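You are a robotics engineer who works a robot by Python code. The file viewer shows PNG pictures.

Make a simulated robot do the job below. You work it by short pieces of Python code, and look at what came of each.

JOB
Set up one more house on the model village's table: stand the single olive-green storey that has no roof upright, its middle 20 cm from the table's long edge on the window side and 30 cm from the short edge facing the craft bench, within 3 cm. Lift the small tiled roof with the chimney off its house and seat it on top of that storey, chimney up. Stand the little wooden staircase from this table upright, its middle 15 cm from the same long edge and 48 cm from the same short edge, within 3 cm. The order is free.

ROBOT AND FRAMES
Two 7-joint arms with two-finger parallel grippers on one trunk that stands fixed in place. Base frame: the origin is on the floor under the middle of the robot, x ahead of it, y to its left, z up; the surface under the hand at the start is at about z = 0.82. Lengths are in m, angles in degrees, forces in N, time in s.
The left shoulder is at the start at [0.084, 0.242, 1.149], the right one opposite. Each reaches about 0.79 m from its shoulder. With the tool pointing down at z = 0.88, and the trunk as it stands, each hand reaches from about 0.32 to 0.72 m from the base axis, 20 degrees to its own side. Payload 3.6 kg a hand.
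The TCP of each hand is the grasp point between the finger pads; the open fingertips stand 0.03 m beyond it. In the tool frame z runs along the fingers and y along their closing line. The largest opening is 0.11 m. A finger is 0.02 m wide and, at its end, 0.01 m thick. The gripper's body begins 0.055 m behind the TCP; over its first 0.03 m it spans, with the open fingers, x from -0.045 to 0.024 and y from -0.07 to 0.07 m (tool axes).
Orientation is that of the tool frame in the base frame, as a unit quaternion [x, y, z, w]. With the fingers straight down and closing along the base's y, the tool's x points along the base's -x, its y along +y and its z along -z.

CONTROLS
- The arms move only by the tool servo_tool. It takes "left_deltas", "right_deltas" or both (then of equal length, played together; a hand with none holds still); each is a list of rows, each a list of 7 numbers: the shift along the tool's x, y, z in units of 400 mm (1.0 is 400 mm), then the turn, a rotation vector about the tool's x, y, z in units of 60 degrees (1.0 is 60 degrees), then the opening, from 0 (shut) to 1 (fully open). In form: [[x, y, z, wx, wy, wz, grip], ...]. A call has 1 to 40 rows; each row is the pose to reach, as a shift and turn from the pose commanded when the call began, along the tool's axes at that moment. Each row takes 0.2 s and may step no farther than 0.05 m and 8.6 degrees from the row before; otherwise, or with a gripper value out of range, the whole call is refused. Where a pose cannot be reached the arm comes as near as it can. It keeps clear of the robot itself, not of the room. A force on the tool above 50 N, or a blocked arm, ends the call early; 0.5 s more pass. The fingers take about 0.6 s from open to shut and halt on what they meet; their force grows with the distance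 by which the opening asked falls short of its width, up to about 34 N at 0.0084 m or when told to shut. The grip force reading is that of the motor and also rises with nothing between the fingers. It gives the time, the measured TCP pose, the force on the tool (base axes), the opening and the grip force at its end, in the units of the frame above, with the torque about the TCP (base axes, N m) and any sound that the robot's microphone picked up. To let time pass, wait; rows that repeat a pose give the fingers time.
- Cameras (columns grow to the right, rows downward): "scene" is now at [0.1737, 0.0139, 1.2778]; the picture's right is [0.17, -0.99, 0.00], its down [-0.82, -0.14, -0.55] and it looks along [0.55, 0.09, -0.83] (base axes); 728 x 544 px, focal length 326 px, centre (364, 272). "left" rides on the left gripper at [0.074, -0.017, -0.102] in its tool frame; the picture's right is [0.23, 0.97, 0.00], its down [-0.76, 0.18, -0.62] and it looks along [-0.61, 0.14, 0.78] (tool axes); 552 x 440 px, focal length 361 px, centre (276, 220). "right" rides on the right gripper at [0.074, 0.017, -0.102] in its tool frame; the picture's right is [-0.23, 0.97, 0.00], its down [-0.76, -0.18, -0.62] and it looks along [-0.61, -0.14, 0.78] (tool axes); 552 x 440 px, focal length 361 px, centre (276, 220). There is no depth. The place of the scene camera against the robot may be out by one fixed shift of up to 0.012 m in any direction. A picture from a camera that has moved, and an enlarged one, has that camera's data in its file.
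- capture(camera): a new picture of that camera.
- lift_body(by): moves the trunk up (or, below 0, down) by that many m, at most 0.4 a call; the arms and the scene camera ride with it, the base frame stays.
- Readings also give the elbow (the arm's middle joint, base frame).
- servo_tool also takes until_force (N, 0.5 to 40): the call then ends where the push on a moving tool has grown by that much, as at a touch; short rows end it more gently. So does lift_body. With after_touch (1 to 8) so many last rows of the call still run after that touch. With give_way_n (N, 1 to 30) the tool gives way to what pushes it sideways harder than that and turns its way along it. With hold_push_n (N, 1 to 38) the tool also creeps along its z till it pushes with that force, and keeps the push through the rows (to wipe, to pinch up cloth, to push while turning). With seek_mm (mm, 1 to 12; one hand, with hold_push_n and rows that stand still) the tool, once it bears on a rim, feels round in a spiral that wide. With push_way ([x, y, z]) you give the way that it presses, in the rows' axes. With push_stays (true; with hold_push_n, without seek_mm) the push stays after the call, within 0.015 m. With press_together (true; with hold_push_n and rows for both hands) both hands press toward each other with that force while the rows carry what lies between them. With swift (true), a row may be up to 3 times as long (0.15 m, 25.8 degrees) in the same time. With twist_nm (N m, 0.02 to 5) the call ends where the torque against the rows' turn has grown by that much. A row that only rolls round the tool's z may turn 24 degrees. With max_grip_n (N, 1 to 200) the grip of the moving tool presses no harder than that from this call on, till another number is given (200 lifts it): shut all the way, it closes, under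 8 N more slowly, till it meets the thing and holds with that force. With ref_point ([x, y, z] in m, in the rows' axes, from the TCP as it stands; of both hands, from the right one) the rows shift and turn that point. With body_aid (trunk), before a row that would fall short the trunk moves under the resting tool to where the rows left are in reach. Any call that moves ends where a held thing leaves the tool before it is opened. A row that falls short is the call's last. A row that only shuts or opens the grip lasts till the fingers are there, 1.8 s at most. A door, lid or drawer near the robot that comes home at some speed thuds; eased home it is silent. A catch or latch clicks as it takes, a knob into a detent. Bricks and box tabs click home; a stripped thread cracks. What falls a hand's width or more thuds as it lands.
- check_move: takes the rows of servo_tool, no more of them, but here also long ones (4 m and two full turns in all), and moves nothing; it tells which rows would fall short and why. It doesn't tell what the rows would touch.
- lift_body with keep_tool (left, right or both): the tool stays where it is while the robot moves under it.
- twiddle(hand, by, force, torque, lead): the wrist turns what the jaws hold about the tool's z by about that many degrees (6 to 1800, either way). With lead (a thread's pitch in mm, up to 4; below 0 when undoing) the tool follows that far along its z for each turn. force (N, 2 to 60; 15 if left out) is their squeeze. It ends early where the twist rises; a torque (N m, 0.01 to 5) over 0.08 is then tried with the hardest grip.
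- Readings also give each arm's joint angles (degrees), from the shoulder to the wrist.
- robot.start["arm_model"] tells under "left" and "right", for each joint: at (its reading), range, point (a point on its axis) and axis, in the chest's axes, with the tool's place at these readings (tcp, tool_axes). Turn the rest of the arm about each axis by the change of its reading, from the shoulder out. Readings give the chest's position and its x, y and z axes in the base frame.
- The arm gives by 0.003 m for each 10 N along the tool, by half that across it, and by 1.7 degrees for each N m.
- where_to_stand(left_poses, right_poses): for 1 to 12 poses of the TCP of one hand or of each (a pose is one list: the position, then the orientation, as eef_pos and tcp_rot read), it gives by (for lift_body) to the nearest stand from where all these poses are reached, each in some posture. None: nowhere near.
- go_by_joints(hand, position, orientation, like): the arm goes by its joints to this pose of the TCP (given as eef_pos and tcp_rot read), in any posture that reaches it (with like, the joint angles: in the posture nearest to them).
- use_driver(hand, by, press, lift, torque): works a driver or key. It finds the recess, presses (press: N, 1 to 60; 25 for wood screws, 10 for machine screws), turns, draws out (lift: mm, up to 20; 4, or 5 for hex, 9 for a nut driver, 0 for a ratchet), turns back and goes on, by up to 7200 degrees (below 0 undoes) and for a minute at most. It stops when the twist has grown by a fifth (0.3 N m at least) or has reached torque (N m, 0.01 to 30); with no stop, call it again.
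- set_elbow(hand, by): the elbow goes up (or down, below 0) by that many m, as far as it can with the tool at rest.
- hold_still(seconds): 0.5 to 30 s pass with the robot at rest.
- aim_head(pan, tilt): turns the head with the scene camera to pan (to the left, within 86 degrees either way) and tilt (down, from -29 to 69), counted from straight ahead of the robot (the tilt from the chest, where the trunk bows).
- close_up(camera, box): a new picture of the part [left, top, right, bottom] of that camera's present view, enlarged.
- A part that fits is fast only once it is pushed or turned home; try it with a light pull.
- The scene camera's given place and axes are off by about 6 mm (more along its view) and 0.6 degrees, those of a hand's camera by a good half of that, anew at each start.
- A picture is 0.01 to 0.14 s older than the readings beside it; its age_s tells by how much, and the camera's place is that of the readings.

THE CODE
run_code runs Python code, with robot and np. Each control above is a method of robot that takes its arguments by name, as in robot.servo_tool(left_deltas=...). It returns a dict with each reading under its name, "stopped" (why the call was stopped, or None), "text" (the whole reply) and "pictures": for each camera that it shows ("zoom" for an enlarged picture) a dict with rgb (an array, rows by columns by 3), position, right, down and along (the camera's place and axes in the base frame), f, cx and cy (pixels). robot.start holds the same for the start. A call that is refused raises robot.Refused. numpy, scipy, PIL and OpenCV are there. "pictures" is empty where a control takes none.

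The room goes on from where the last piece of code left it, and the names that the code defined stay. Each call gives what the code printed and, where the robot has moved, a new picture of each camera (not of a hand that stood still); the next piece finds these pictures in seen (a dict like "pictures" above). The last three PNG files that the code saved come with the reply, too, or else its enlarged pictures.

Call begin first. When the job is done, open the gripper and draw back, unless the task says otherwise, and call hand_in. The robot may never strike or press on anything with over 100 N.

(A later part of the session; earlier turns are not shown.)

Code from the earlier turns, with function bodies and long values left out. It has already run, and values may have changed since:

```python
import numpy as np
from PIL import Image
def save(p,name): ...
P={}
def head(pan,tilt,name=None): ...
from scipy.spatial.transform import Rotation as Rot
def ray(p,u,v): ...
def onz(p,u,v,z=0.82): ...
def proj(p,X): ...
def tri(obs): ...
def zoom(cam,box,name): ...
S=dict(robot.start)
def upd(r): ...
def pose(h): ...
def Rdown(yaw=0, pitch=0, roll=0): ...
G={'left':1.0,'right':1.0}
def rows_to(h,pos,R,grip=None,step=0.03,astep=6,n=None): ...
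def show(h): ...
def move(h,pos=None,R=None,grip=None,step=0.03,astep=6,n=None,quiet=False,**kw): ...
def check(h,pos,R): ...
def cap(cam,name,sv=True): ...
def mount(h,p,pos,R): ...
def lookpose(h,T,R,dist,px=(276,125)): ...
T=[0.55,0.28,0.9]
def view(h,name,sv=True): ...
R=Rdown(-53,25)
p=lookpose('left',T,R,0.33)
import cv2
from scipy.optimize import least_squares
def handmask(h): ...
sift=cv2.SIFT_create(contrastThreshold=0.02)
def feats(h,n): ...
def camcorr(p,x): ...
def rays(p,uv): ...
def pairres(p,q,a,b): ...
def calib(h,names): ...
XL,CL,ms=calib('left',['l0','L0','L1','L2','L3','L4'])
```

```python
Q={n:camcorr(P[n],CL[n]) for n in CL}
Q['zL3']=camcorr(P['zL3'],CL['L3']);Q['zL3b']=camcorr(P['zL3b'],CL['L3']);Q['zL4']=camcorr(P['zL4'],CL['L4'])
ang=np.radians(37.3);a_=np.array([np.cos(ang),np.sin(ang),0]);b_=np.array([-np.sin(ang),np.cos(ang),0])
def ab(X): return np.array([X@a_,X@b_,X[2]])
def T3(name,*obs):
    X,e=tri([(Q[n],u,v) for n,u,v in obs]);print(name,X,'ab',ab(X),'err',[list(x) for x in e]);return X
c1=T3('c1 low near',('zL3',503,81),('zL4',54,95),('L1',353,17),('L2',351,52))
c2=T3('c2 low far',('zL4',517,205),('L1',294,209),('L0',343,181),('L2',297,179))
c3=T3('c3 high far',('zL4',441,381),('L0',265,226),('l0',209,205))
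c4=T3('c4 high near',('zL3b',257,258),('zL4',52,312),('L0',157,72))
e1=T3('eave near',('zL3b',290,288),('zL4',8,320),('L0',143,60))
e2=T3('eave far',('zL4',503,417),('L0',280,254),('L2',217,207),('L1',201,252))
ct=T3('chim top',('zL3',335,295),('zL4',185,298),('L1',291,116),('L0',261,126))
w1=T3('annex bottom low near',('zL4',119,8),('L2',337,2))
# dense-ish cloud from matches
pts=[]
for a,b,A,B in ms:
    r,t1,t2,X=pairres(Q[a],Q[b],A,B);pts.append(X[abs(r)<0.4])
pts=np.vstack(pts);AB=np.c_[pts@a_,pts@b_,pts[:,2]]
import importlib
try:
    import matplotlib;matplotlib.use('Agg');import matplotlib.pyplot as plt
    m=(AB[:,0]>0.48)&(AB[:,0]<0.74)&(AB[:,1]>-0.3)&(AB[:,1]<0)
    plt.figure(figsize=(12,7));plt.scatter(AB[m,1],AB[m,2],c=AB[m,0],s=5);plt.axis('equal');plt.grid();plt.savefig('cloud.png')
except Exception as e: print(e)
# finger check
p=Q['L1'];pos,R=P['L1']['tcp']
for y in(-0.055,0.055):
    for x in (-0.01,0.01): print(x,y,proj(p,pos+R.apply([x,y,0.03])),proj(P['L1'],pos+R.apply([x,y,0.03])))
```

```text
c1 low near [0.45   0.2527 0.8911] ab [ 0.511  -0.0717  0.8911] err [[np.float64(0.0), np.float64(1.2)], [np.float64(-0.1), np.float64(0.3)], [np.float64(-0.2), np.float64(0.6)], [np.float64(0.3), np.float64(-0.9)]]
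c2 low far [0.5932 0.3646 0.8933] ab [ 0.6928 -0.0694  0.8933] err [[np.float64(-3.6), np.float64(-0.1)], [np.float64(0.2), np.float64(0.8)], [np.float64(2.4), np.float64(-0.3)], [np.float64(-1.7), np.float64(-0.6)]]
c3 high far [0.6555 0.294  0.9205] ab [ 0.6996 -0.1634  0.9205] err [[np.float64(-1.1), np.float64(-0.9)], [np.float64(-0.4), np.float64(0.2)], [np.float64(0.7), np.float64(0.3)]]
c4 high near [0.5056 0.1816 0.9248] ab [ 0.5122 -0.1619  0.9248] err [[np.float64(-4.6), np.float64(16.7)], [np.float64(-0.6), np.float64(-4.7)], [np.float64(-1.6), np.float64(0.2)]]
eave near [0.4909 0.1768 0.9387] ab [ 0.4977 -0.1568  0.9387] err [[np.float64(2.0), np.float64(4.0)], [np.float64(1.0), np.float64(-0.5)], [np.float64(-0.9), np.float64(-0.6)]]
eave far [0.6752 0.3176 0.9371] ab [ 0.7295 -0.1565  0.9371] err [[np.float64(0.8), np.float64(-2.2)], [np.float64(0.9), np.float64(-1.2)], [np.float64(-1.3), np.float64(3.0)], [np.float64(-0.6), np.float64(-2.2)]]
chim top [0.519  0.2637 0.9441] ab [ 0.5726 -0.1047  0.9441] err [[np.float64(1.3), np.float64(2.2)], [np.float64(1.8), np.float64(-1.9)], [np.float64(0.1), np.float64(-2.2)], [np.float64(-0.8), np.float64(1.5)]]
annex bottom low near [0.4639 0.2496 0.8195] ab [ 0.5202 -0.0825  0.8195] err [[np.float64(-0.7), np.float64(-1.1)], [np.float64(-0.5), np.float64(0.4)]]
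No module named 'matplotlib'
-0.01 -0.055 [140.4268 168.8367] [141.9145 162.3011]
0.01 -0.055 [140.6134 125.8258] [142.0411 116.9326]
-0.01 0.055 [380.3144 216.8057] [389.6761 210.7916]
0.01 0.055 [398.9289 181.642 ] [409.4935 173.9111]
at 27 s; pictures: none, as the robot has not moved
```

```python
zoom('left',[190,80,290,180],'zL4c')
Q['zL4c']=camcorr(P['zL4c'],CL['L4'])
move('left',[0.44,0.42,1.12],Rdown(-20,0))
head(-5,52)
T=[0.66,-0.09,0.85]
vs=[(0,0,0.38),(40,10,0.38),(-35,0,0.38),(0,25,0.42),(0,-15,0.36)]
for y,pt,d in vs:
    R=Rdown(y,pt);p=lookpose('right',T,R,d,px=(280,140));print(y,pt,p);check('right',p,R)
```

```text
left pos [0.4415 0.4197 1.1191] z [ 0.0016 -0.0023 -1.    ] y [ 0.3426  0.9395 -0.0016] F [-0.3, 0.0, -0.7] T [0.03, 0.03, 0.01] gap 0.1104 gf 0.0 q [134.7, 71.9, -102.3, 100.5, 156.9, -138.2, 62.2] elbow [0.1882, 0.5303, 1.2143] stopped None
0 0 [ 0.5687 -0.0696  1.0889]
every row is in reach
40 10 [ 0.5462 -0.1588  1.0694]
every row is in reach
-35 0 [ 0.5969 -0.0209  1.0889]
every row is in reach
0 25 [ 0.4454 -0.0659  1.0531]
every row is in reach
0 -15 [ 0.6373 -0.0714  1.0848]
right hand would fall short: row 6 (row 6: joint 5 at its end (1 is at the shoulder); short by 0.029 m and 3.0 degrees; no clear posture reaches the last pose from here; it does with the tool turned by [21.0, -21.0, -5.0] degrees about the base axes; with body_aid the robot looks for a place from which the rows are in reach)
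at 30 s; pictures: scene, left, zL4c.png
```

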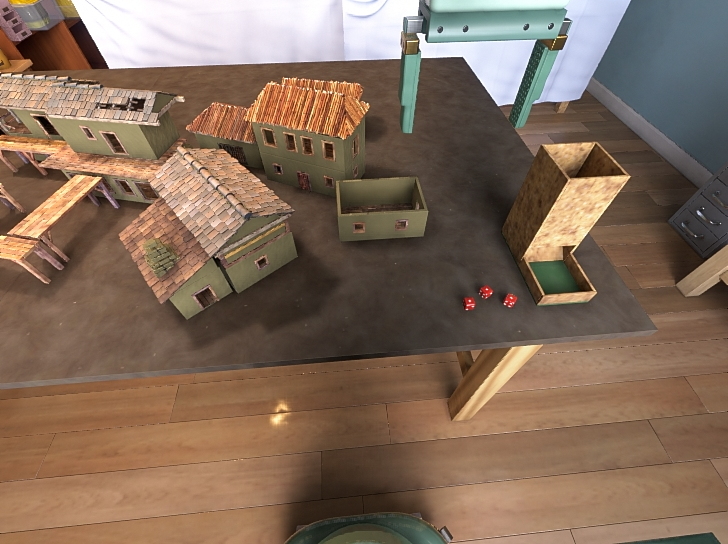

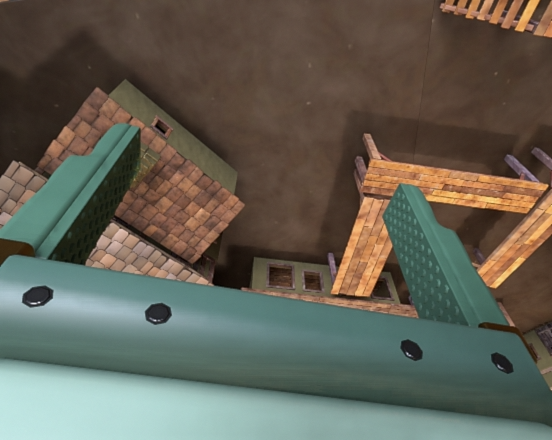

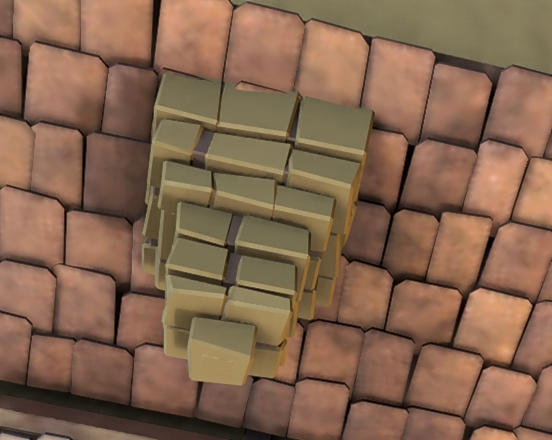

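```python
move('right',[0.46,-0.09,1.09],Rdown(0,25));view('right','R0')
move('right',[0.545,-0.155,1.10],Rdown(35,10));view('right','R1',False)
move('right',[0.61,-0.08,1.10],Rdown(0,0));view('right','R2')
move('right',[0.59,-0.03,1.10],Rdown(-35,0));view('right','R3',False)
move('right',[0.52,-0.15,1.11],Rdown(-35,0));view('right','R4',False)
move('right',[0.42,-0.33,1.13],Rdown(-35,0));view('right','R5',False)
move('right',[0.38,-0.36,1.13],Rdown(-70,10));view('right','R6')
XR,CR,msr=calib('right',['r0','R0','R1','R2','R3','R4','R5','R6'])
for n in CR: Q[n]=camcorr(P[n],CR[n])
p=Q['R2'];pos,R=P['R2']['tcp']
for y in(-0.055,0.055):
    for x in (-0.01,0.01): print(x,y,proj(p,pos+R.apply([x,y,0.03])),proj(P['R2'],pos+R.apply([x,y,0.03])))
```

```text
right pos [ 0.4598 -0.0912  1.0889] z [ 0.4237  0.0067 -0.9058] y [-0.0052  1.      0.005 ] F [1.0, 0.0, -0.3] T [0.05, 0.01, 0.0] gap 0.1102 gf 0.1 q [126.3, 31.3, -95.5, 120.7, 120.2, -102.7, 121.4] elbow [0.3403, -0.3801, 1.2691] stopped None
right pos [ 0.5452 -0.1564  1.1019] z [ 0.1395  0.1006 -0.9851] y [-0.576   0.8174  0.0019] F [0.0, 0.6, 0.4] T [0.01, -0.04, 0.01] gap 0.1102 gf 0.1 q [115.4, 35.3, -85.9, 91.8, 136.6, -113.9, 60.2] elbow [0.3435, -0.4, 1.2204] stopped None
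right pos [ 0.6096 -0.0801  1.0983] z [ 0.002 -0.008 -1.   ] y [ 0.01    0.9999 -0.008 ] F [0.4, -0.6, 0.3] T [-0.04, 0.0, 0.05] gap 0.1102 gf 0.0 q [119.0, 7.4, -98.6, 51.0, 148.6, -120.0, 84.7] elbow [0.3845, -0.252, 1.2436] stopped None
right pos [ 0.5882 -0.0298  1.101 ] z [ 0.0019 -0.0006 -1.    ] y [0.5723 0.82   0.0006] F [0.0, 0.3, -0.7] T [-0.01, -0.06, 0.01] gap 0.1102 gf 0.0 q [120.9, 2.5, -100.4, 52.0, 151.3, -117.4, 123.0] elbow [0.3786, -0.2293, 1.2514] stopped None
right pos [ 0.52   -0.1506  1.1104] z [ 0.0031  0.0032 -1.    ] y [0.5687 0.8225 0.0044] F [-0.2, 0.3, 1.0] T [0.0, 0.03, -0.02] gap 0.1102 gf 0.2 q [127.8, 30.5, -101.5, 88.7, 150.8, -114.0, 128.9] elbow [0.3417, -0.3725, 1.2741] stopped None
right pos [ 0.4194 -0.3295  1.1304] z [-0.0013  0.0025 -1.    ] y [0.5775 0.8164 0.0013] F [0.4, 0.2, 0.6] T [-0.01, 0.01, -0.04] gap 0.1102 gf 0.0 q [142.6, 64.9, -108.0, 111.4, 160.1, -129.0, 127.9] elbow [0.2078, -0.5127, 1.245] stopped None
right pos [ 0.3821 -0.3596  1.1282] z [ 0.057  -0.1687 -0.984 ] y [ 0.9396  0.3422 -0.0043] F [0.0, -0.8, -0.2] T [-0.01, 0.0, 0.03] gap 0.1102 gf 0.0 q [157.5, 69.6, -120.7, 122.0, 158.5, -134.1, 167.5] elbow [0.1704, -0.5228, 1.2492] stopped None
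[('r0', 'R0', 40), ('r0', 'R1', 37), ('r0', 'R2', 23), ('r0', 'R3', 15), ('r0', 'R4', 85), ('r0', 'R5', 9), ('R0', 'R1', 13), ('R0', 'R2', 15), ('R0', 'R3', 9), ('R0', 'R4', 68), ('R1', 'R2', 32), ('R1', 'R3', 23), ('R1', 'R4', 22), ('R2', 'R3', 59), ('R2', 'R4', 27), ('R3', 'R4', 37), ('R4', 'R5', 8), ('R5', 'R6', 268)]
med 0.5360055751604297 0.10437754661410524 mount [-0.0021  0.0011  0.0021 -0.0003  0.0014 -0.0061]
[[ 0.0003 -0.0005  0.0003  0.0019  0.0014 -0.0006]
 [-0.0001  0.0001 -0.     -0.0008 -0.0006  0.0005]
 [ 0.0001  0.0001 -0.      0.0002  0.0008  0.0005]
 [-0.0004  0.0001  0.0002 -0.0011 -0.001  -0.0013]
 [ 0.0004  0.0003 -0.0002 -0.0009  0.0012  0.0009]
 [-0.0003 -0.0001 -0.0001  0.     -0.0011 -0.0003]
 [-0.0001 -0.     -0.     -0.     -0.0003 -0.0008]
 [ 0.     -0.     -0.      0.0006 -0.0002  0.0005]]
-0.01 -0.055 [164.0834 202.652 ] [160.2106 206.8755]
0.01 -0.055 [144.1101 164.1959] [139.9757 169.4054]
-0.01 0.055 [418.6749 153.7771] [409.984  157.2218]
0.01 0.055 [419.613  106.3322] [409.7902 110.969 ]
at 43 s; pictures: scene, right, R0.png, R2.png, R6.png
```

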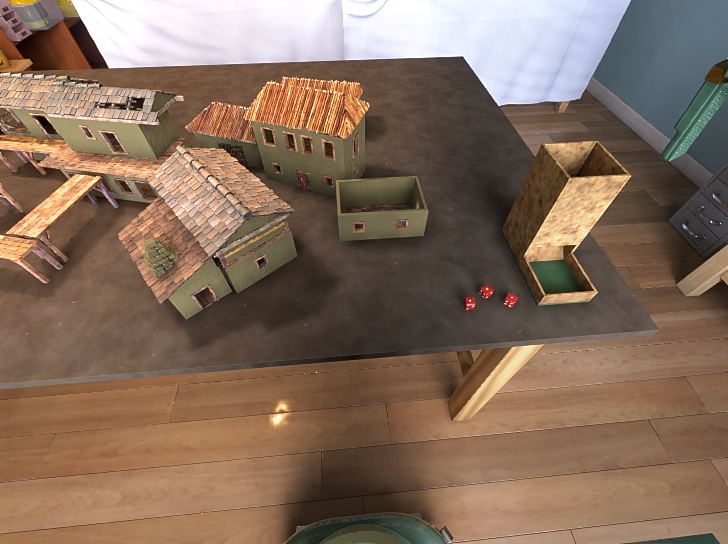

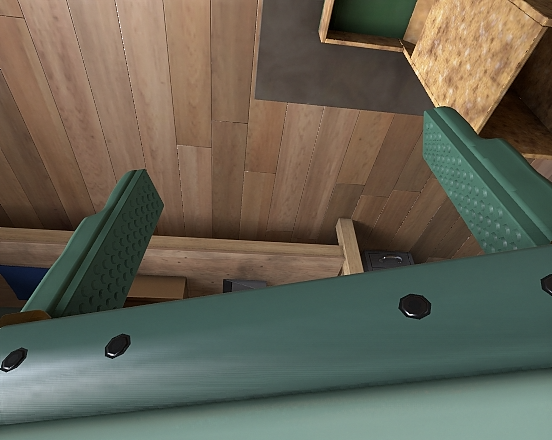

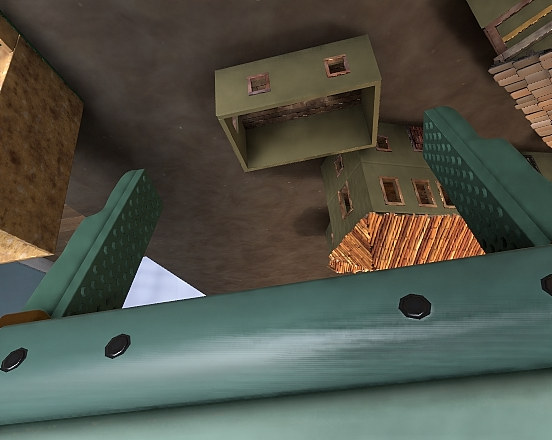

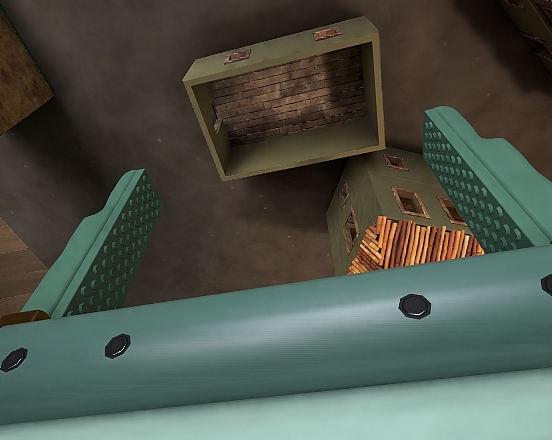

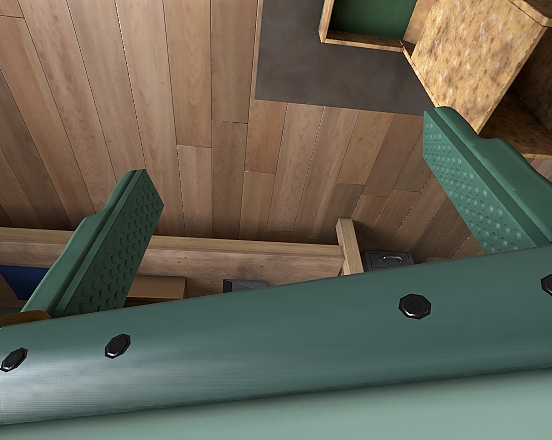

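```python
def T3(name,*obs):
    X,e=tri([(Q[n],u,v) for n,u,v in obs]);print(name,X,'err',np.array(e).tolist());return X
sNR=T3('NR top',('R0',216,116),('R2',182,81),('r0',282,152))
sNL=T3('NL top',('R0',381,81),('R2',379,32),('r0',437,124))
sFR=T3('FR top',('R0',245,172),('R2',222,181),('r0',300,225))
sFL=T3('FL top',('R0',376,146),('R2',385,148),('r0',438,202))
T3('NR bot',('R0',215,70),('R2',196,60),('r0',281,127))
T3('NL bot',('R0',368,34),('R2',364,16),('r0',425,98))
for uv in [(193,86),(373,41),(226,176),(378,145)]: print('inner',onz(Q['R2'],*uv,z=0.883))
print('corner',onz(Q['R6'],255.5,99),onz(Q['R6'],263,0),onz(Q['R6'],420,115))
print('tower base',onz(Q['R2'],55,96),onz(Q['R0'],84,103), 'tower top', onz(Q['R0'],54,256,1.018))
print('left edge pts',onz(Q['L1'],438,0),onz(Q['L1'],551,243),onz(Q['L2'],461,0),onz(Q['L2'],551,230))
def crop(name,box,s=4,out=None):
    im=Image.fromarray(np.asarray(P[name]['rgb']).astype(np.uint8)).crop(box);im=im.resize((im.width*s,im.height*s),Image.BICUBIC);im.save(out or name+'_c.png')
save(P['R1'],'R1.png');save(P['R4'],'R4.png');save(P['R5'],'R5.png')
```

```text
NR top [ 0.6172 -0.1686  0.8845] err [[-0.2, -0.1], [-0.1, -0.0], [0.3, 0.1]]
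NL top [ 0.6188 -0.0044  0.8853] err [[-1.4, 0.2], [-1.7, 2.4], [2.8, -1.9]]
FR top [ 0.7209 -0.1677  0.8853] err [[-0.3, 0.0], [-0.0, 0.3], [0.3, -0.3]]
FL top [ 0.7196 -0.0031  0.8871] err [[0.5, 0.5], [0.7, 0.2], [-1.2, -0.7]]
NR bot [ 0.6183 -0.1693  0.8164] err [[-0.6, 0.2], [0.3, 0.2], [0.3, -0.3]]
NL bot [ 0.6167 -0.0017  0.8216] err [[0.6, 1.1], [1.8, -0.4], [-2.1, -0.7]]
inner [ 0.6237 -0.1614  0.883 ]
inner [ 0.6234 -0.0076  0.883 ]
inner [ 0.717  -0.1624  0.883 ]
inner [ 0.7169 -0.0093  0.883 ]
corner [ 0.3841 -0.5003  0.82  ] [ 0.3823 -0.3934  0.82  ] [ 0.593  -0.4996  0.82  ]
tower base [ 0.6169 -0.3279  0.82  ] [ 0.6173 -0.3275  0.82  ] tower top [ 0.6024 -0.3131  1.018 ]
left edge pts [0.3817 0.3067 0.82  ] [0.3856 0.6831 0.82  ] [0.3795 0.3107 0.82  ] [0.3836 0.8082 0.82  ]
at 43 s; pictures: R1.png, R4.png, R5.png
```

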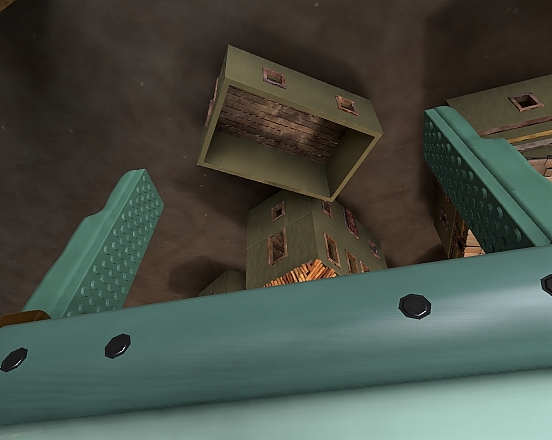

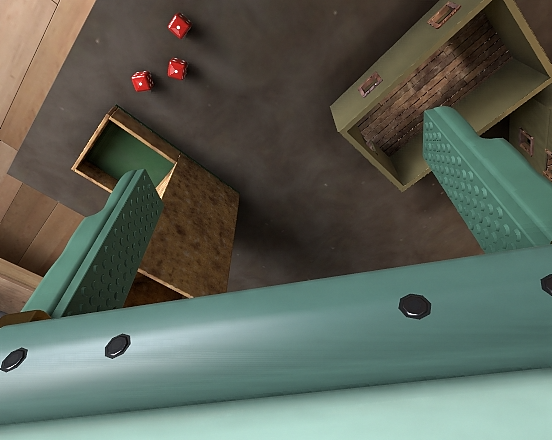

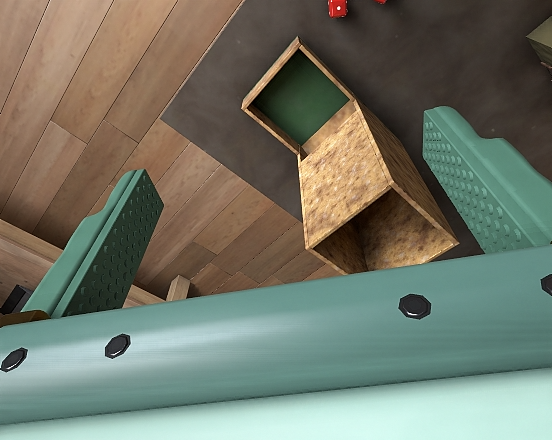

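```python
move('right',[0.50,-0.20,1.13],Rdown(-20,0))
print('big house corner',T3('h',('R2',381,215),('R0',372,211)))
check('right',[0.669,-0.006,1.08],Rdown(0,0))
print(robot.where_to_stand(right_poses=[[0.669,-0.006,1.06,0,1,0,0],[0.669,-0.006,0.88,0,1,0,0],[0.584,-0.12,0.88,0,1,0,0]])['text'])
```

```text
right pos [ 0.5012 -0.2008  1.1306] z [-0.0009  0.0063 -1.    ] y [0.3408 0.9401 0.0056] F [-0.4, 0.2, 0.0] T [0.0, -0.02, -0.03] gap 0.1102 gf 0.1 q [127.8, 39.6, -96.8, 94.1, 154.6, -122.8, 117.6] elbow [0.3131, -0.4161, 1.2634] stopped None
h [ 0.737  -0.0241  0.9624] err [[0.3, -0.1], [-0.2, 0.0]]
big house corner [ 0.737  -0.0241  0.9624]
right hand would fall short: row 8, 9 (row 8: the arm is stretched; short by 0.017 m and 1.0 degrees; no clear posture reaches the last pose from here; it does with the tool turned by [21.0, -21.0, 0.0] degrees about the base axes; with body_aid the robot looks for a place from which the rows are in reach)
by: None
at 46 s; pictures: scene, right
```

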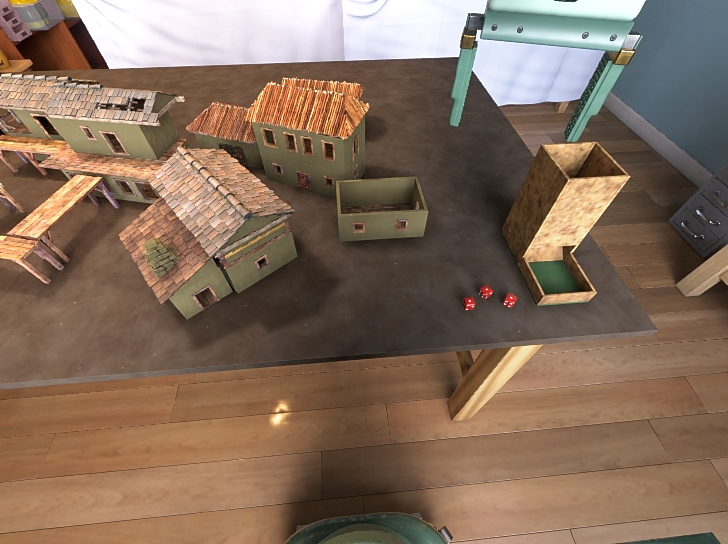

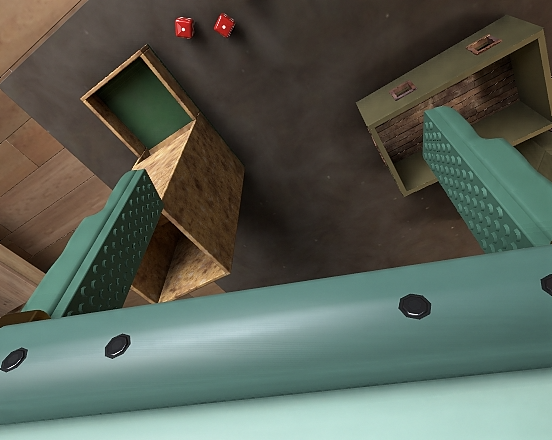

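```python
Rg=Rdown(90,-8)
check('right',[0.58,-0.10,1.10],Rg)
move('right',[0.56,-0.12,1.11],Rdown(35,0),quiet=True)
move('right',[0.60,-0.09,1.08],Rg,grip=0.4)
check('right',[0.6205,-0.08,0.88],Rg)
move('right',[0.6205,-0.08,0.96],Rg)
view('right','R7');Q['R7']=camcorr(P['R7'],XR)
from PIL import ImageDraw
def overlay(name,segs,out,s=2,pts=()):
    p=Q[name];im=Image.fromarray(np.asarray(p['rgb']).astype(np.uint8));im=im.resize((im.width*s,im.height*s),Image.BICUBIC);d=ImageDraw.Draw(im)
    for A,B,*c in segs: d.line([tuple(proj(p,A)*s),tuple(proj(p,B)*s)],fill=c[0] if c else (255,0,255),width=1)
    for X in pts:
        u,v=proj(p,X)*s;d.ellipse([u-3,v-3,u+3,v+3],outline=(255,255,0))
    im.save(out)
def loop(L,c=(255,0,255)): return [(L[i],L[(i+1)%len(L)],c) for i in range(len(L))]
overlay('R7',loop([sNR,sNL,sFL,sFR]),'ov.png')
```

```text
every row is in reach
right pos [ 0.6002 -0.0896  1.0799] z [ 0.0029 -0.141  -0.99  ] y [-1.     -0.0016 -0.0027] F [-0.3, 0.5, 0.6] T [-0.05, -0.01, 0.02] gap 0.0438 gf 0.0 q [108.0, 7.3, -77.0, 55.9, 140.8, -145.7, 15.6] elbow [0.394, -0.2547, 1.192] stopped None
every row is in reach
right pos [ 0.6206 -0.0797  0.9576] z [-0.0028 -0.1439 -0.9896] y [-1.      0.0002  0.0028] F [-0.4, -0.3, 0.3] T [-0.04, -0.02, 0.01] gap 0.0438 gf 0.1 q [93.0, 3.9, -72.1, 51.5, 115.4, -131.8, 2.1] elbow [0.3964, -0.2339, 1.1153] stopped None
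at 52 s; pictures: scene, right, R7.png, ov.png
```

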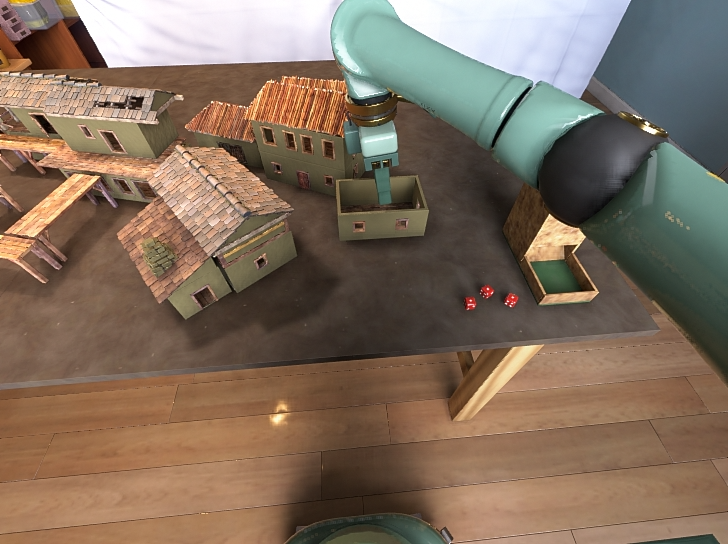

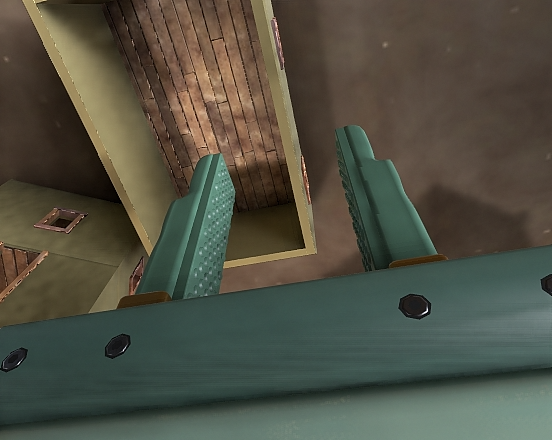

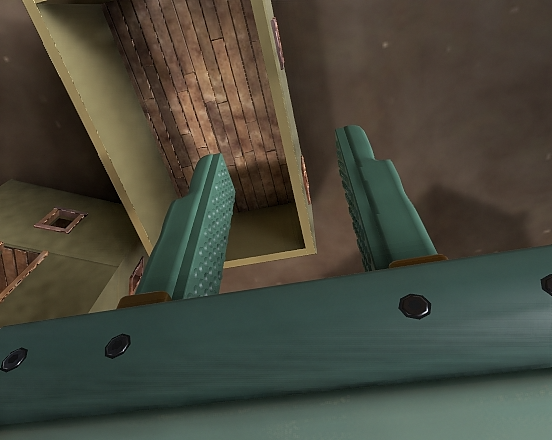

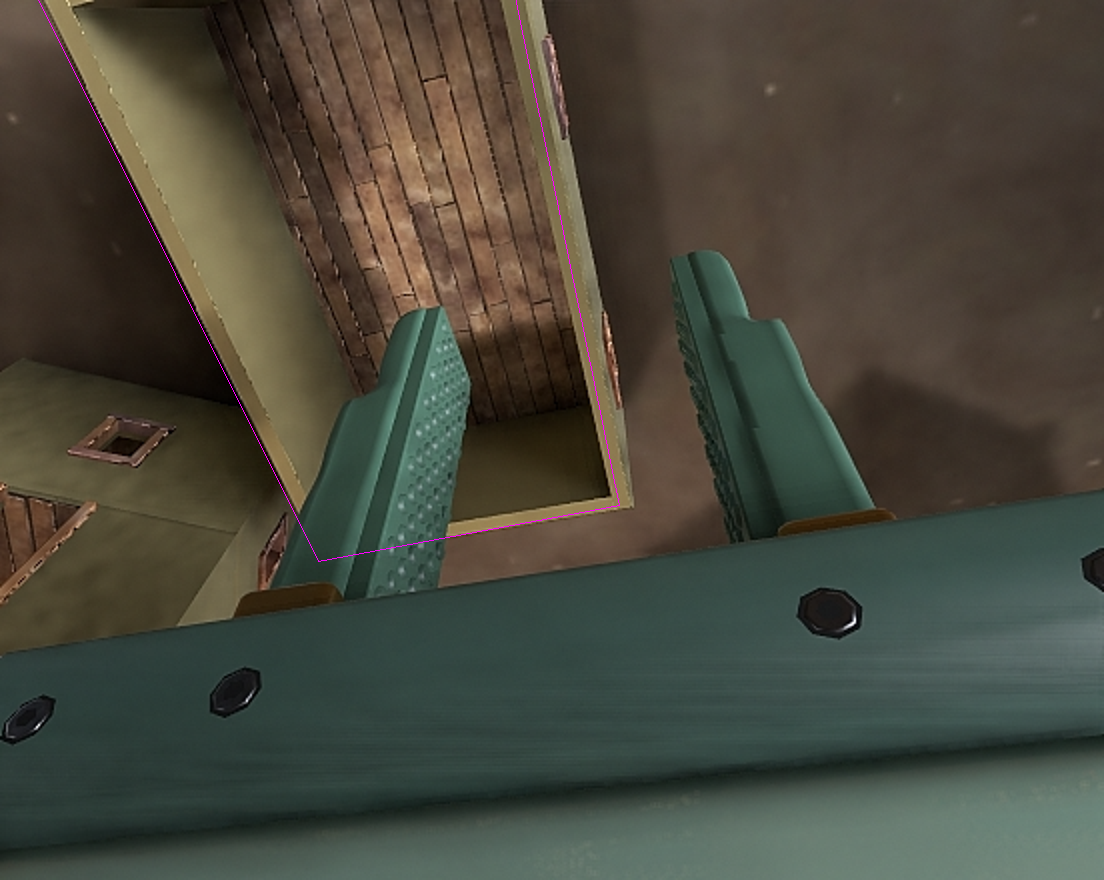

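```python
for uv in [(316,254),(305,249),(264,0),(252,0)]: print(onz(Q['R7'],*uv,z=0.885))
r=upd(robot.set_elbow(hand='right',by=0.08));show('right')
print(S['chest position'])
```

```text
[ 0.6152 -0.0026  0.885 ]
[ 0.6212 -0.0077  0.885 ]
[ 0.6149 -0.1416  0.885 ]
[ 0.62   -0.1428  0.885 ]
right pos [ 0.6203 -0.0792  0.9577] z [-0.0014 -0.1425 -0.9898] y [-1.      0.0001  0.0014] F [0.5, 0.1, 0.2] T [-0.02, 0.0, 0.01] gap 0.0438 gf 0.0 q [110.6, 2.8, -113.9, 51.0, 138.9, -102.1, -13.6] elbow [0.3952, -0.2311, 1.1908] stopped None
[0.0659, 0.0002, 1.151]
at 53 s; pictures: scene
```

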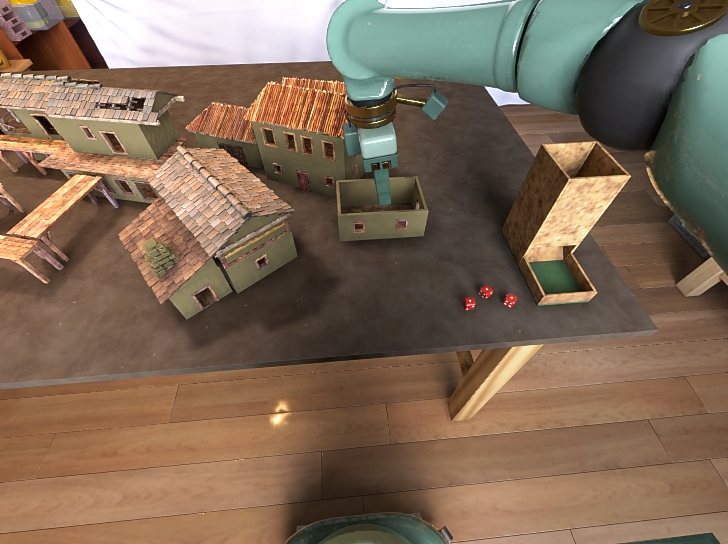

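```python
move('right',[0.618,-0.08,0.92],Rg)
move('right',[0.618,-0.08,0.882],Rg,step=0.01,until_force=4)
print(pose('right')[0])
```

```text
right pos [ 0.6187 -0.0807  0.9222] z [-0.0029 -0.1326 -0.9912] y [-1.      0.0016  0.0027] F [-0.6, -0.3, 0.7] T [0.01, -0.01, -0.02] gap 0.0438 gf 0.1 q [107.6, 2.9, -115.6, 51.4, 135.9, -96.9, -15.4] elbow [0.3949, -0.2293, 1.1744] stopped None
right pos [ 0.6178 -0.0798  0.8822] z [ 0.0026 -0.1467 -0.9892] y [-1.      0.0026 -0.003 ] F [0.5, -0.7, 0.3] T [0.03, 0.01, 0.02] gap 0.0438 gf 0.1 q [103.1, 1.8, -116.1, 49.6, 131.3, -93.3, -16.3] elbow [0.3975, -0.2281, 1.1489] stopped None
[ 0.6178 -0.0798  0.8822]
at 56 s; pictures: scene, right
```

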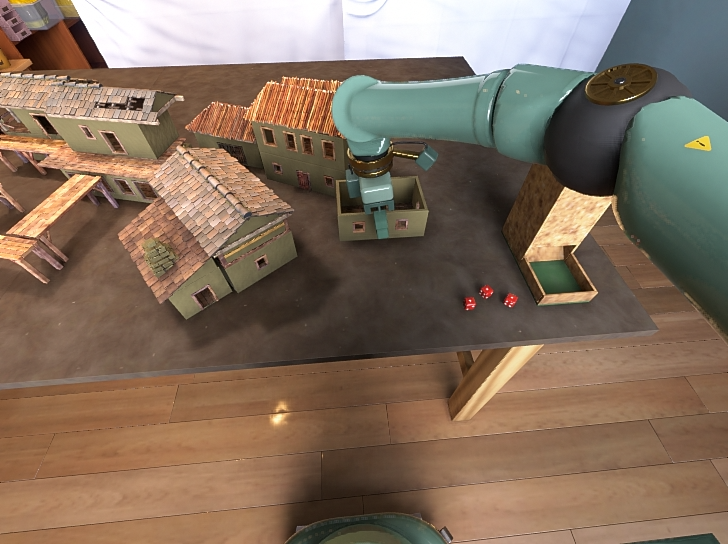

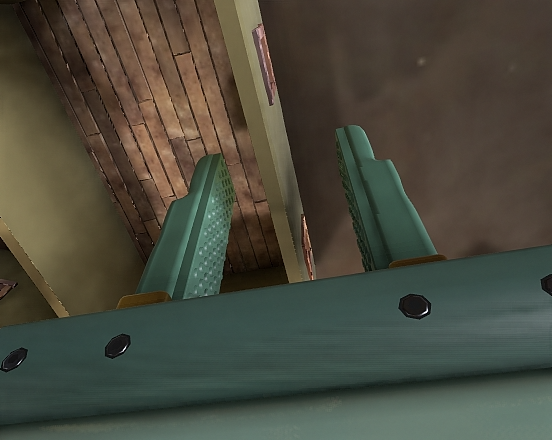

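```python
def grip(h,g,n=1,**kw):
    r=upd(robot.servo_tool(**{h+'_deltas':[[0,0,0,0,0,0,g]]*n},**kw));G[h]=g;show(h);return r
def still(s=1.0):
    r=upd(robot.hold_still(seconds=s))
    for h in('left','right'): print(h,'meanF',S[h+'_contact_force'],'T',S[h+'_wrist_torque'],'gap',S[h+'_finger_gap'])
    return r
still()
grip('right',0.15)
grip('right',0.0,3,max_grip_n=18)
pg,Rg0=pose('right')
move('right',pg+[0,0,0.025],Rg,step=0.008)
still()
```

```text
left meanF [0.9, -0.1, -1.0] T [-0.04, -0.02, 0.0] gap 0.1104
right meanF [0.4, -0.3, 0.8] T [0.0, -0.02, -0.01] gap 0.0438
right pos [ 0.6157 -0.0794  0.8814] z [ 0.0026 -0.1439 -0.9896] y [-1.      0.0026 -0.003 ] F [0.2, -0.3, 0.3] T [-0.02, 0.01, 0.01] gap 0.0172 gf 0.2 q [103.0, 1.8, -116.0, 49.5, 131.3, -93.3, -16.3] elbow [0.3982, -0.2235, 1.1457] stopped None
right pos [ 0.6178 -0.079   0.8815] z [-0.0002 -0.1439 -0.9896] y [-1.      0.0028 -0.0002] F [0.7, 0.1, 1.1] T [-0.01, 0.01, -0.03] gap 0.0055 gf 21.1 q [103.0, 1.7, -115.9, 49.1, 131.4, -93.6, -16.5] elbow [0.3982, -0.2235, 1.1457] stopped None
right pos [ 0.6171 -0.0789  0.9067] z [-0.0015 -0.134  -0.991 ] y [-1.      0.0015  0.0013] F [0.1, 0.3, -1.2] T [-0.04, 0.02, 0.0] gap 0.0055 gf 20.1 q [105.0, 2.4, -115.7, 50.4, 133.5, -95.0, -16.0] elbow [0.3967, -0.2303, 1.1652] stopped None
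left meanF [-0.1, -0.5, 0.2] T [0.02, -0.01, 0.04] gap 0.1104
right meanF [-0.2, 0.7, -1.0] T [0.0, 0.03, 0.01] gap 0.0055
at 62 s; pictures: scene, right
```

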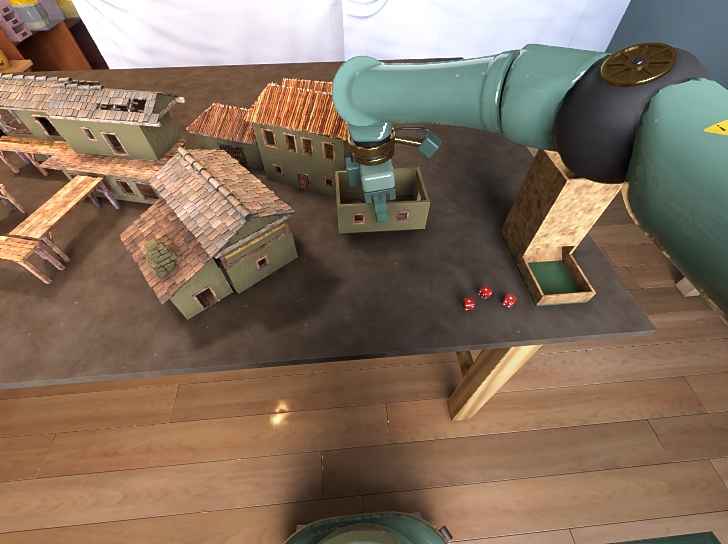

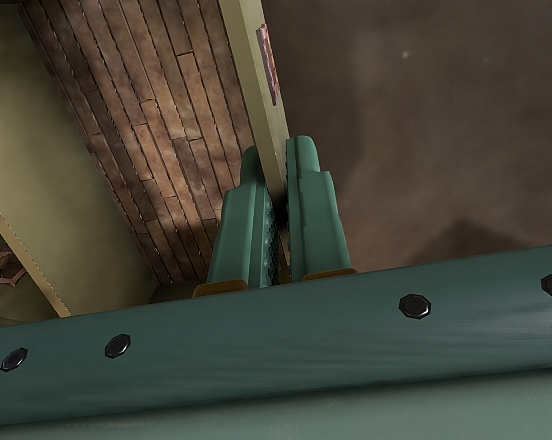

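```python
move('right',[0.575,-0.135,0.915],Rg,step=0.015)
move('right',[0.5343,-0.1935,0.912],Rg,step=0.015)
```

```text
right pos [ 0.5763 -0.137   0.915 ] z [ 0.0046 -0.1425 -0.9898] y [-1.     -0.0059 -0.0038] F [-0.5, 0.7, 0.3] T [-0.01, 0.01, 0.01] gap 0.0052 gf 16.6 q [110.9, 17.2, -117.3, 75.2, 128.6, -91.0, -9.2] elbow [0.3877, -0.309, 1.1945] stopped None
right pos [ 0.533  -0.1922  0.9144] z [-0.0001 -0.141  -0.99  ] y [-1.      0.0014 -0.0001] F [0.7, 0.2, 2.7] T [0.01, -0.04, 0.01] gap 0.0053 gf 17.4 q [115.4, 29.5, -120.7, 92.3, 124.3, -87.6, -6.2] elbow [0.3625, -0.3731, 1.209] stopped None
at 65 s; pictures: scene, right
```

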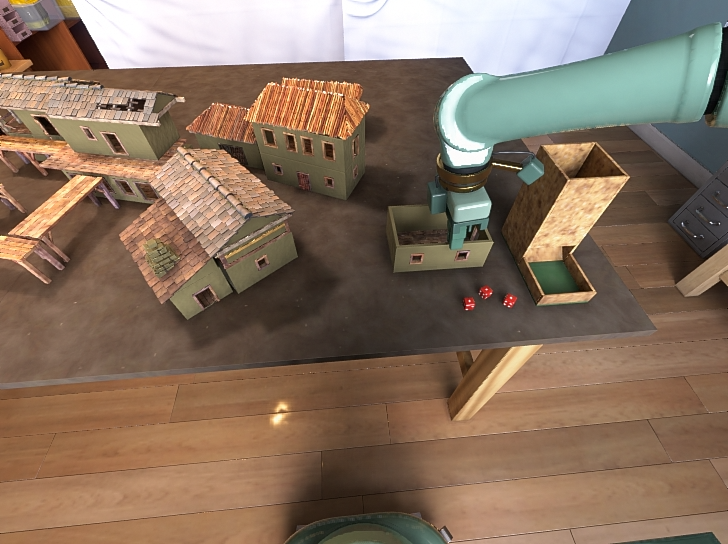

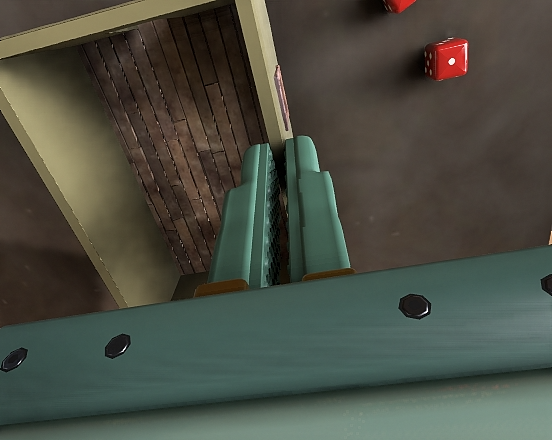

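```python
still()
view('right','R8',False);Q['R8']=camcorr(P['R8'],XR)
d=np.array([0.533,-0.1922,0.9144])-np.array([0.6178,-0.079,0.8815])
top=[np.array(x)+d for x in [(0.6152,-0.1676,0.885),(0.6152,-0.0026,0.885),(0.7195,-0.0026,0.885),(0.7195,-0.1676,0.885)]]
overlay('R8',loop(top)+loop([t-[0,0,0.065] for t in top],(0,255,255)),'ov.png')
z=zoom('scene',[370,170,530,290],'zs');Q['zs']=z
overlay('zs',loop(top)+loop([t-[0,0,0.065] for t in top],(0,255,255)),'ov2.png',s=1)
```

```text
left meanF [0.3, 0.4, -0.2] T [-0.01, -0.02, 0.01] gap 0.1104
right meanF [-0.5, -0.8, 3.2] T [-0.02, 0.0, -0.02] gap 0.0053
at 66 s; pictures: scene, ov.png, zs.png, ov2.png
```

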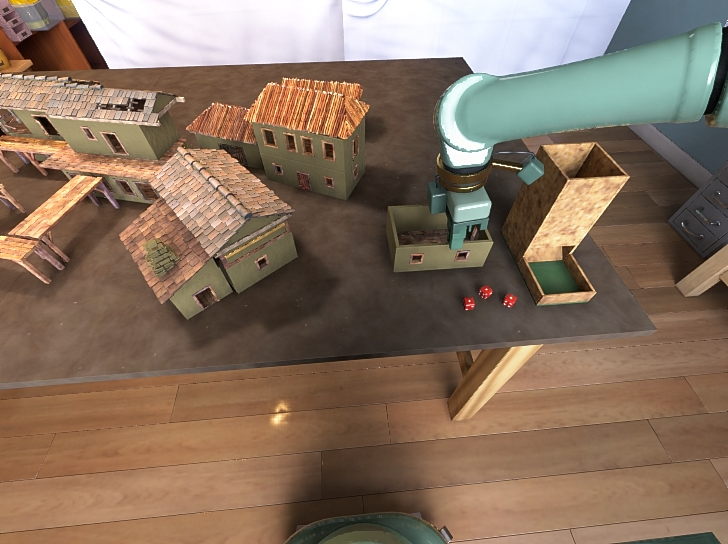

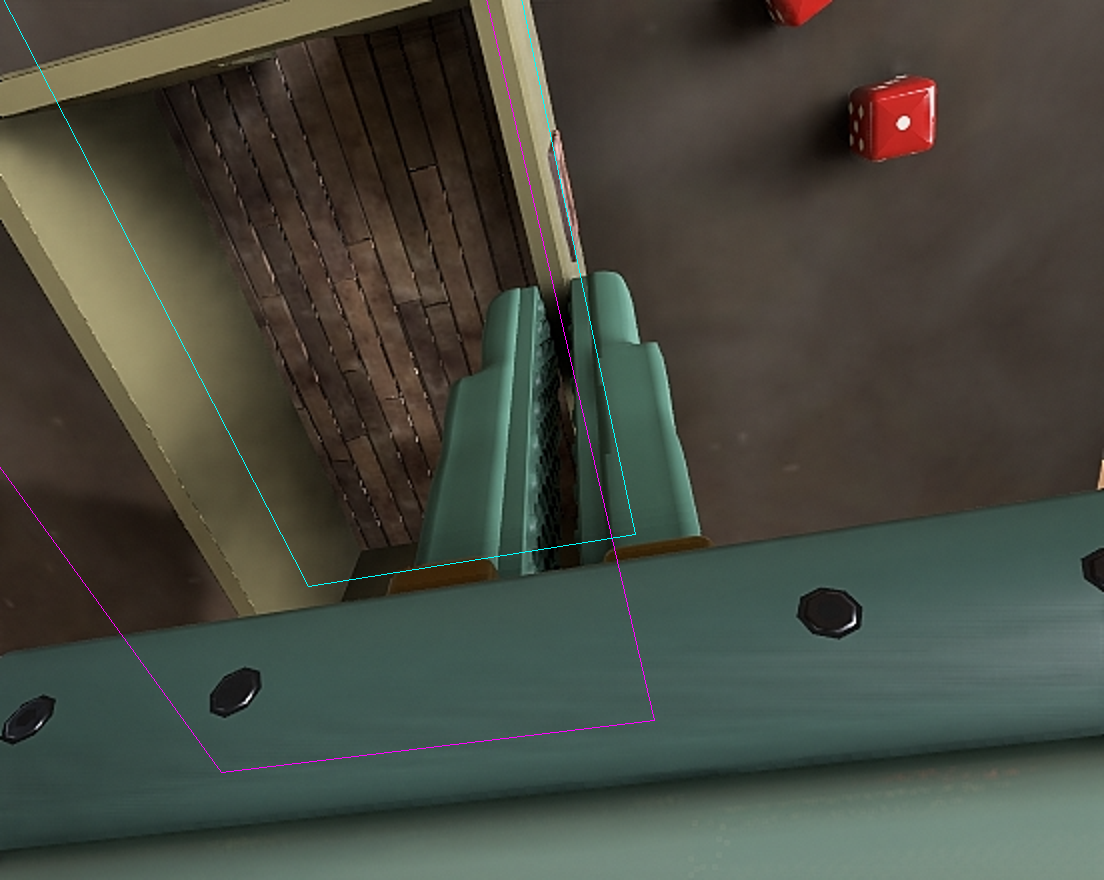

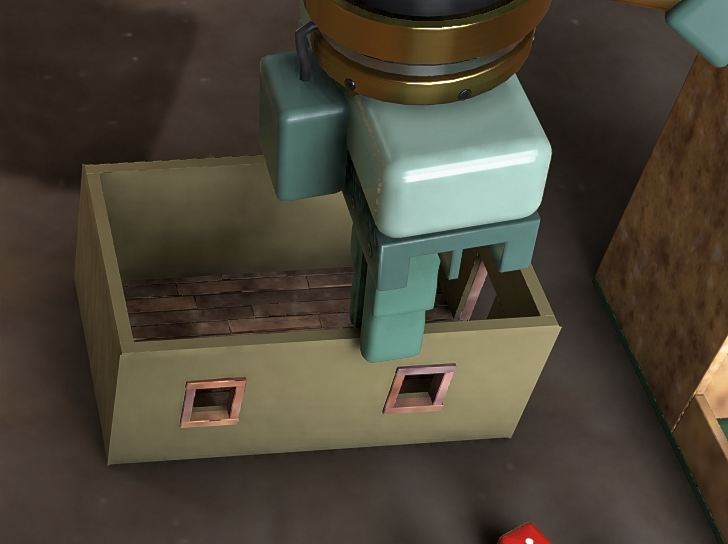

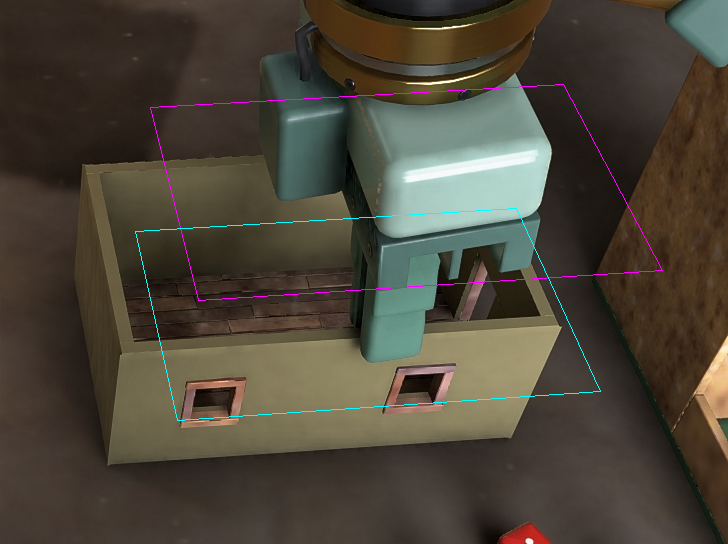

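```python
r=grip('right',0.35,2);print(r['text'])
p,_=pose('right')
move('right',p+[0,0.0,0.07],Rg)
view('right','R9');Q['R9']=camcorr(P['R9'],XR)
print(onz(Q['zs'],108,464),onz(Q['zs'],511,437),onz(Q['zs'],121,353,0.885),onz(Q['zs'],561,326,0.885),onz(Q['zs'],82,165,0.885))
```

```text
right pos [ 0.5329 -0.1904  0.9131] z [-0.0001 -0.141  -0.99  ] y [-1.      0.0014 -0.0001] F [0.2, 0.1, -0.1] T [0.02, -0.04, 0.02] gap 0.038 gf 0.1 q [115.3, 29.4, -120.8, 92.4, 124.1, -87.4, -6.1] elbow [0.362, -0.3719, 1.2083] stopped None
t: 66.4
left_eef_pos: [0.4389, 0.4196, 1.1205]
left_tcp_rot: [0.175, 0.985, -0.001, 0.001]
left_contact_force: [-0.2, 0.0, -0.1]
left_mean force: [0.12, 0.0, 0.27]
left_wrist_torque: [-0.02, 0.0, 0.0]
left_finger_gap: 0.1104
left_grasp_force: 0.1
left_joint angles: [135.8, 72.0, -103.7, 100.7, 156.5, -137.3, 61.5]
left_elbow: [0.1886, 0.5288, 1.2146]
right_eef_pos: [0.5329, -0.1904, 0.9131]
right_tcp_rot: [-0.705, 0.706, -0.05, -0.05]
right_contact_force: [0.2, 0.1, -0.1]
right_mean force: [-0.01, -0.11, 0.98]
right_wrist_torque: [0.02, -0.04, 0.02]
right_finger_gap: 0.038
right_grasp_force: 0.1
right_joint angles: [115.3, 29.4, -120.8, 92.4, 124.1, -87.4, -6.1]
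right_elbow: [0.362, -0.3719, 1.2083]
right joints allow a turn about the tool's z of: [190.0, -180.0]
trunk travel left (down, up): [-0.266, 0.498]
chest position: [0.0647, 0.0004, 1.153]
chest axes: [[0.9837, 0.0, -0.1797], [0.0, 1.0, -0.0001], [0.1797, 0.0001, 0.9837]]
head pan, tilt: [-5.0, 51.9]
right pos [ 0.5328 -0.1925  0.9823] z [-0.0001 -0.141  -0.99  ] y [-1.      0.0014 -0.0001] F [-0.1, 0.0, -0.5] T [0.0, 0.0, 0.02] gap 0.038 gf 0.1 q [123.5, 30.1, -120.0, 93.4, 133.4, -94.1, -5.7] elbow [0.3459, -0.3763, 1.2477] stopped None
[ 0.5372 -0.0923  0.82  ] [ 0.5368 -0.2569  0.82  ] [ 0.5378 -0.0925  0.885 ] [ 0.537  -0.2569  0.885 ] [ 0.6417 -0.0919  0.885 ]
at 68 s; pictures: scene, right, R9.png
```

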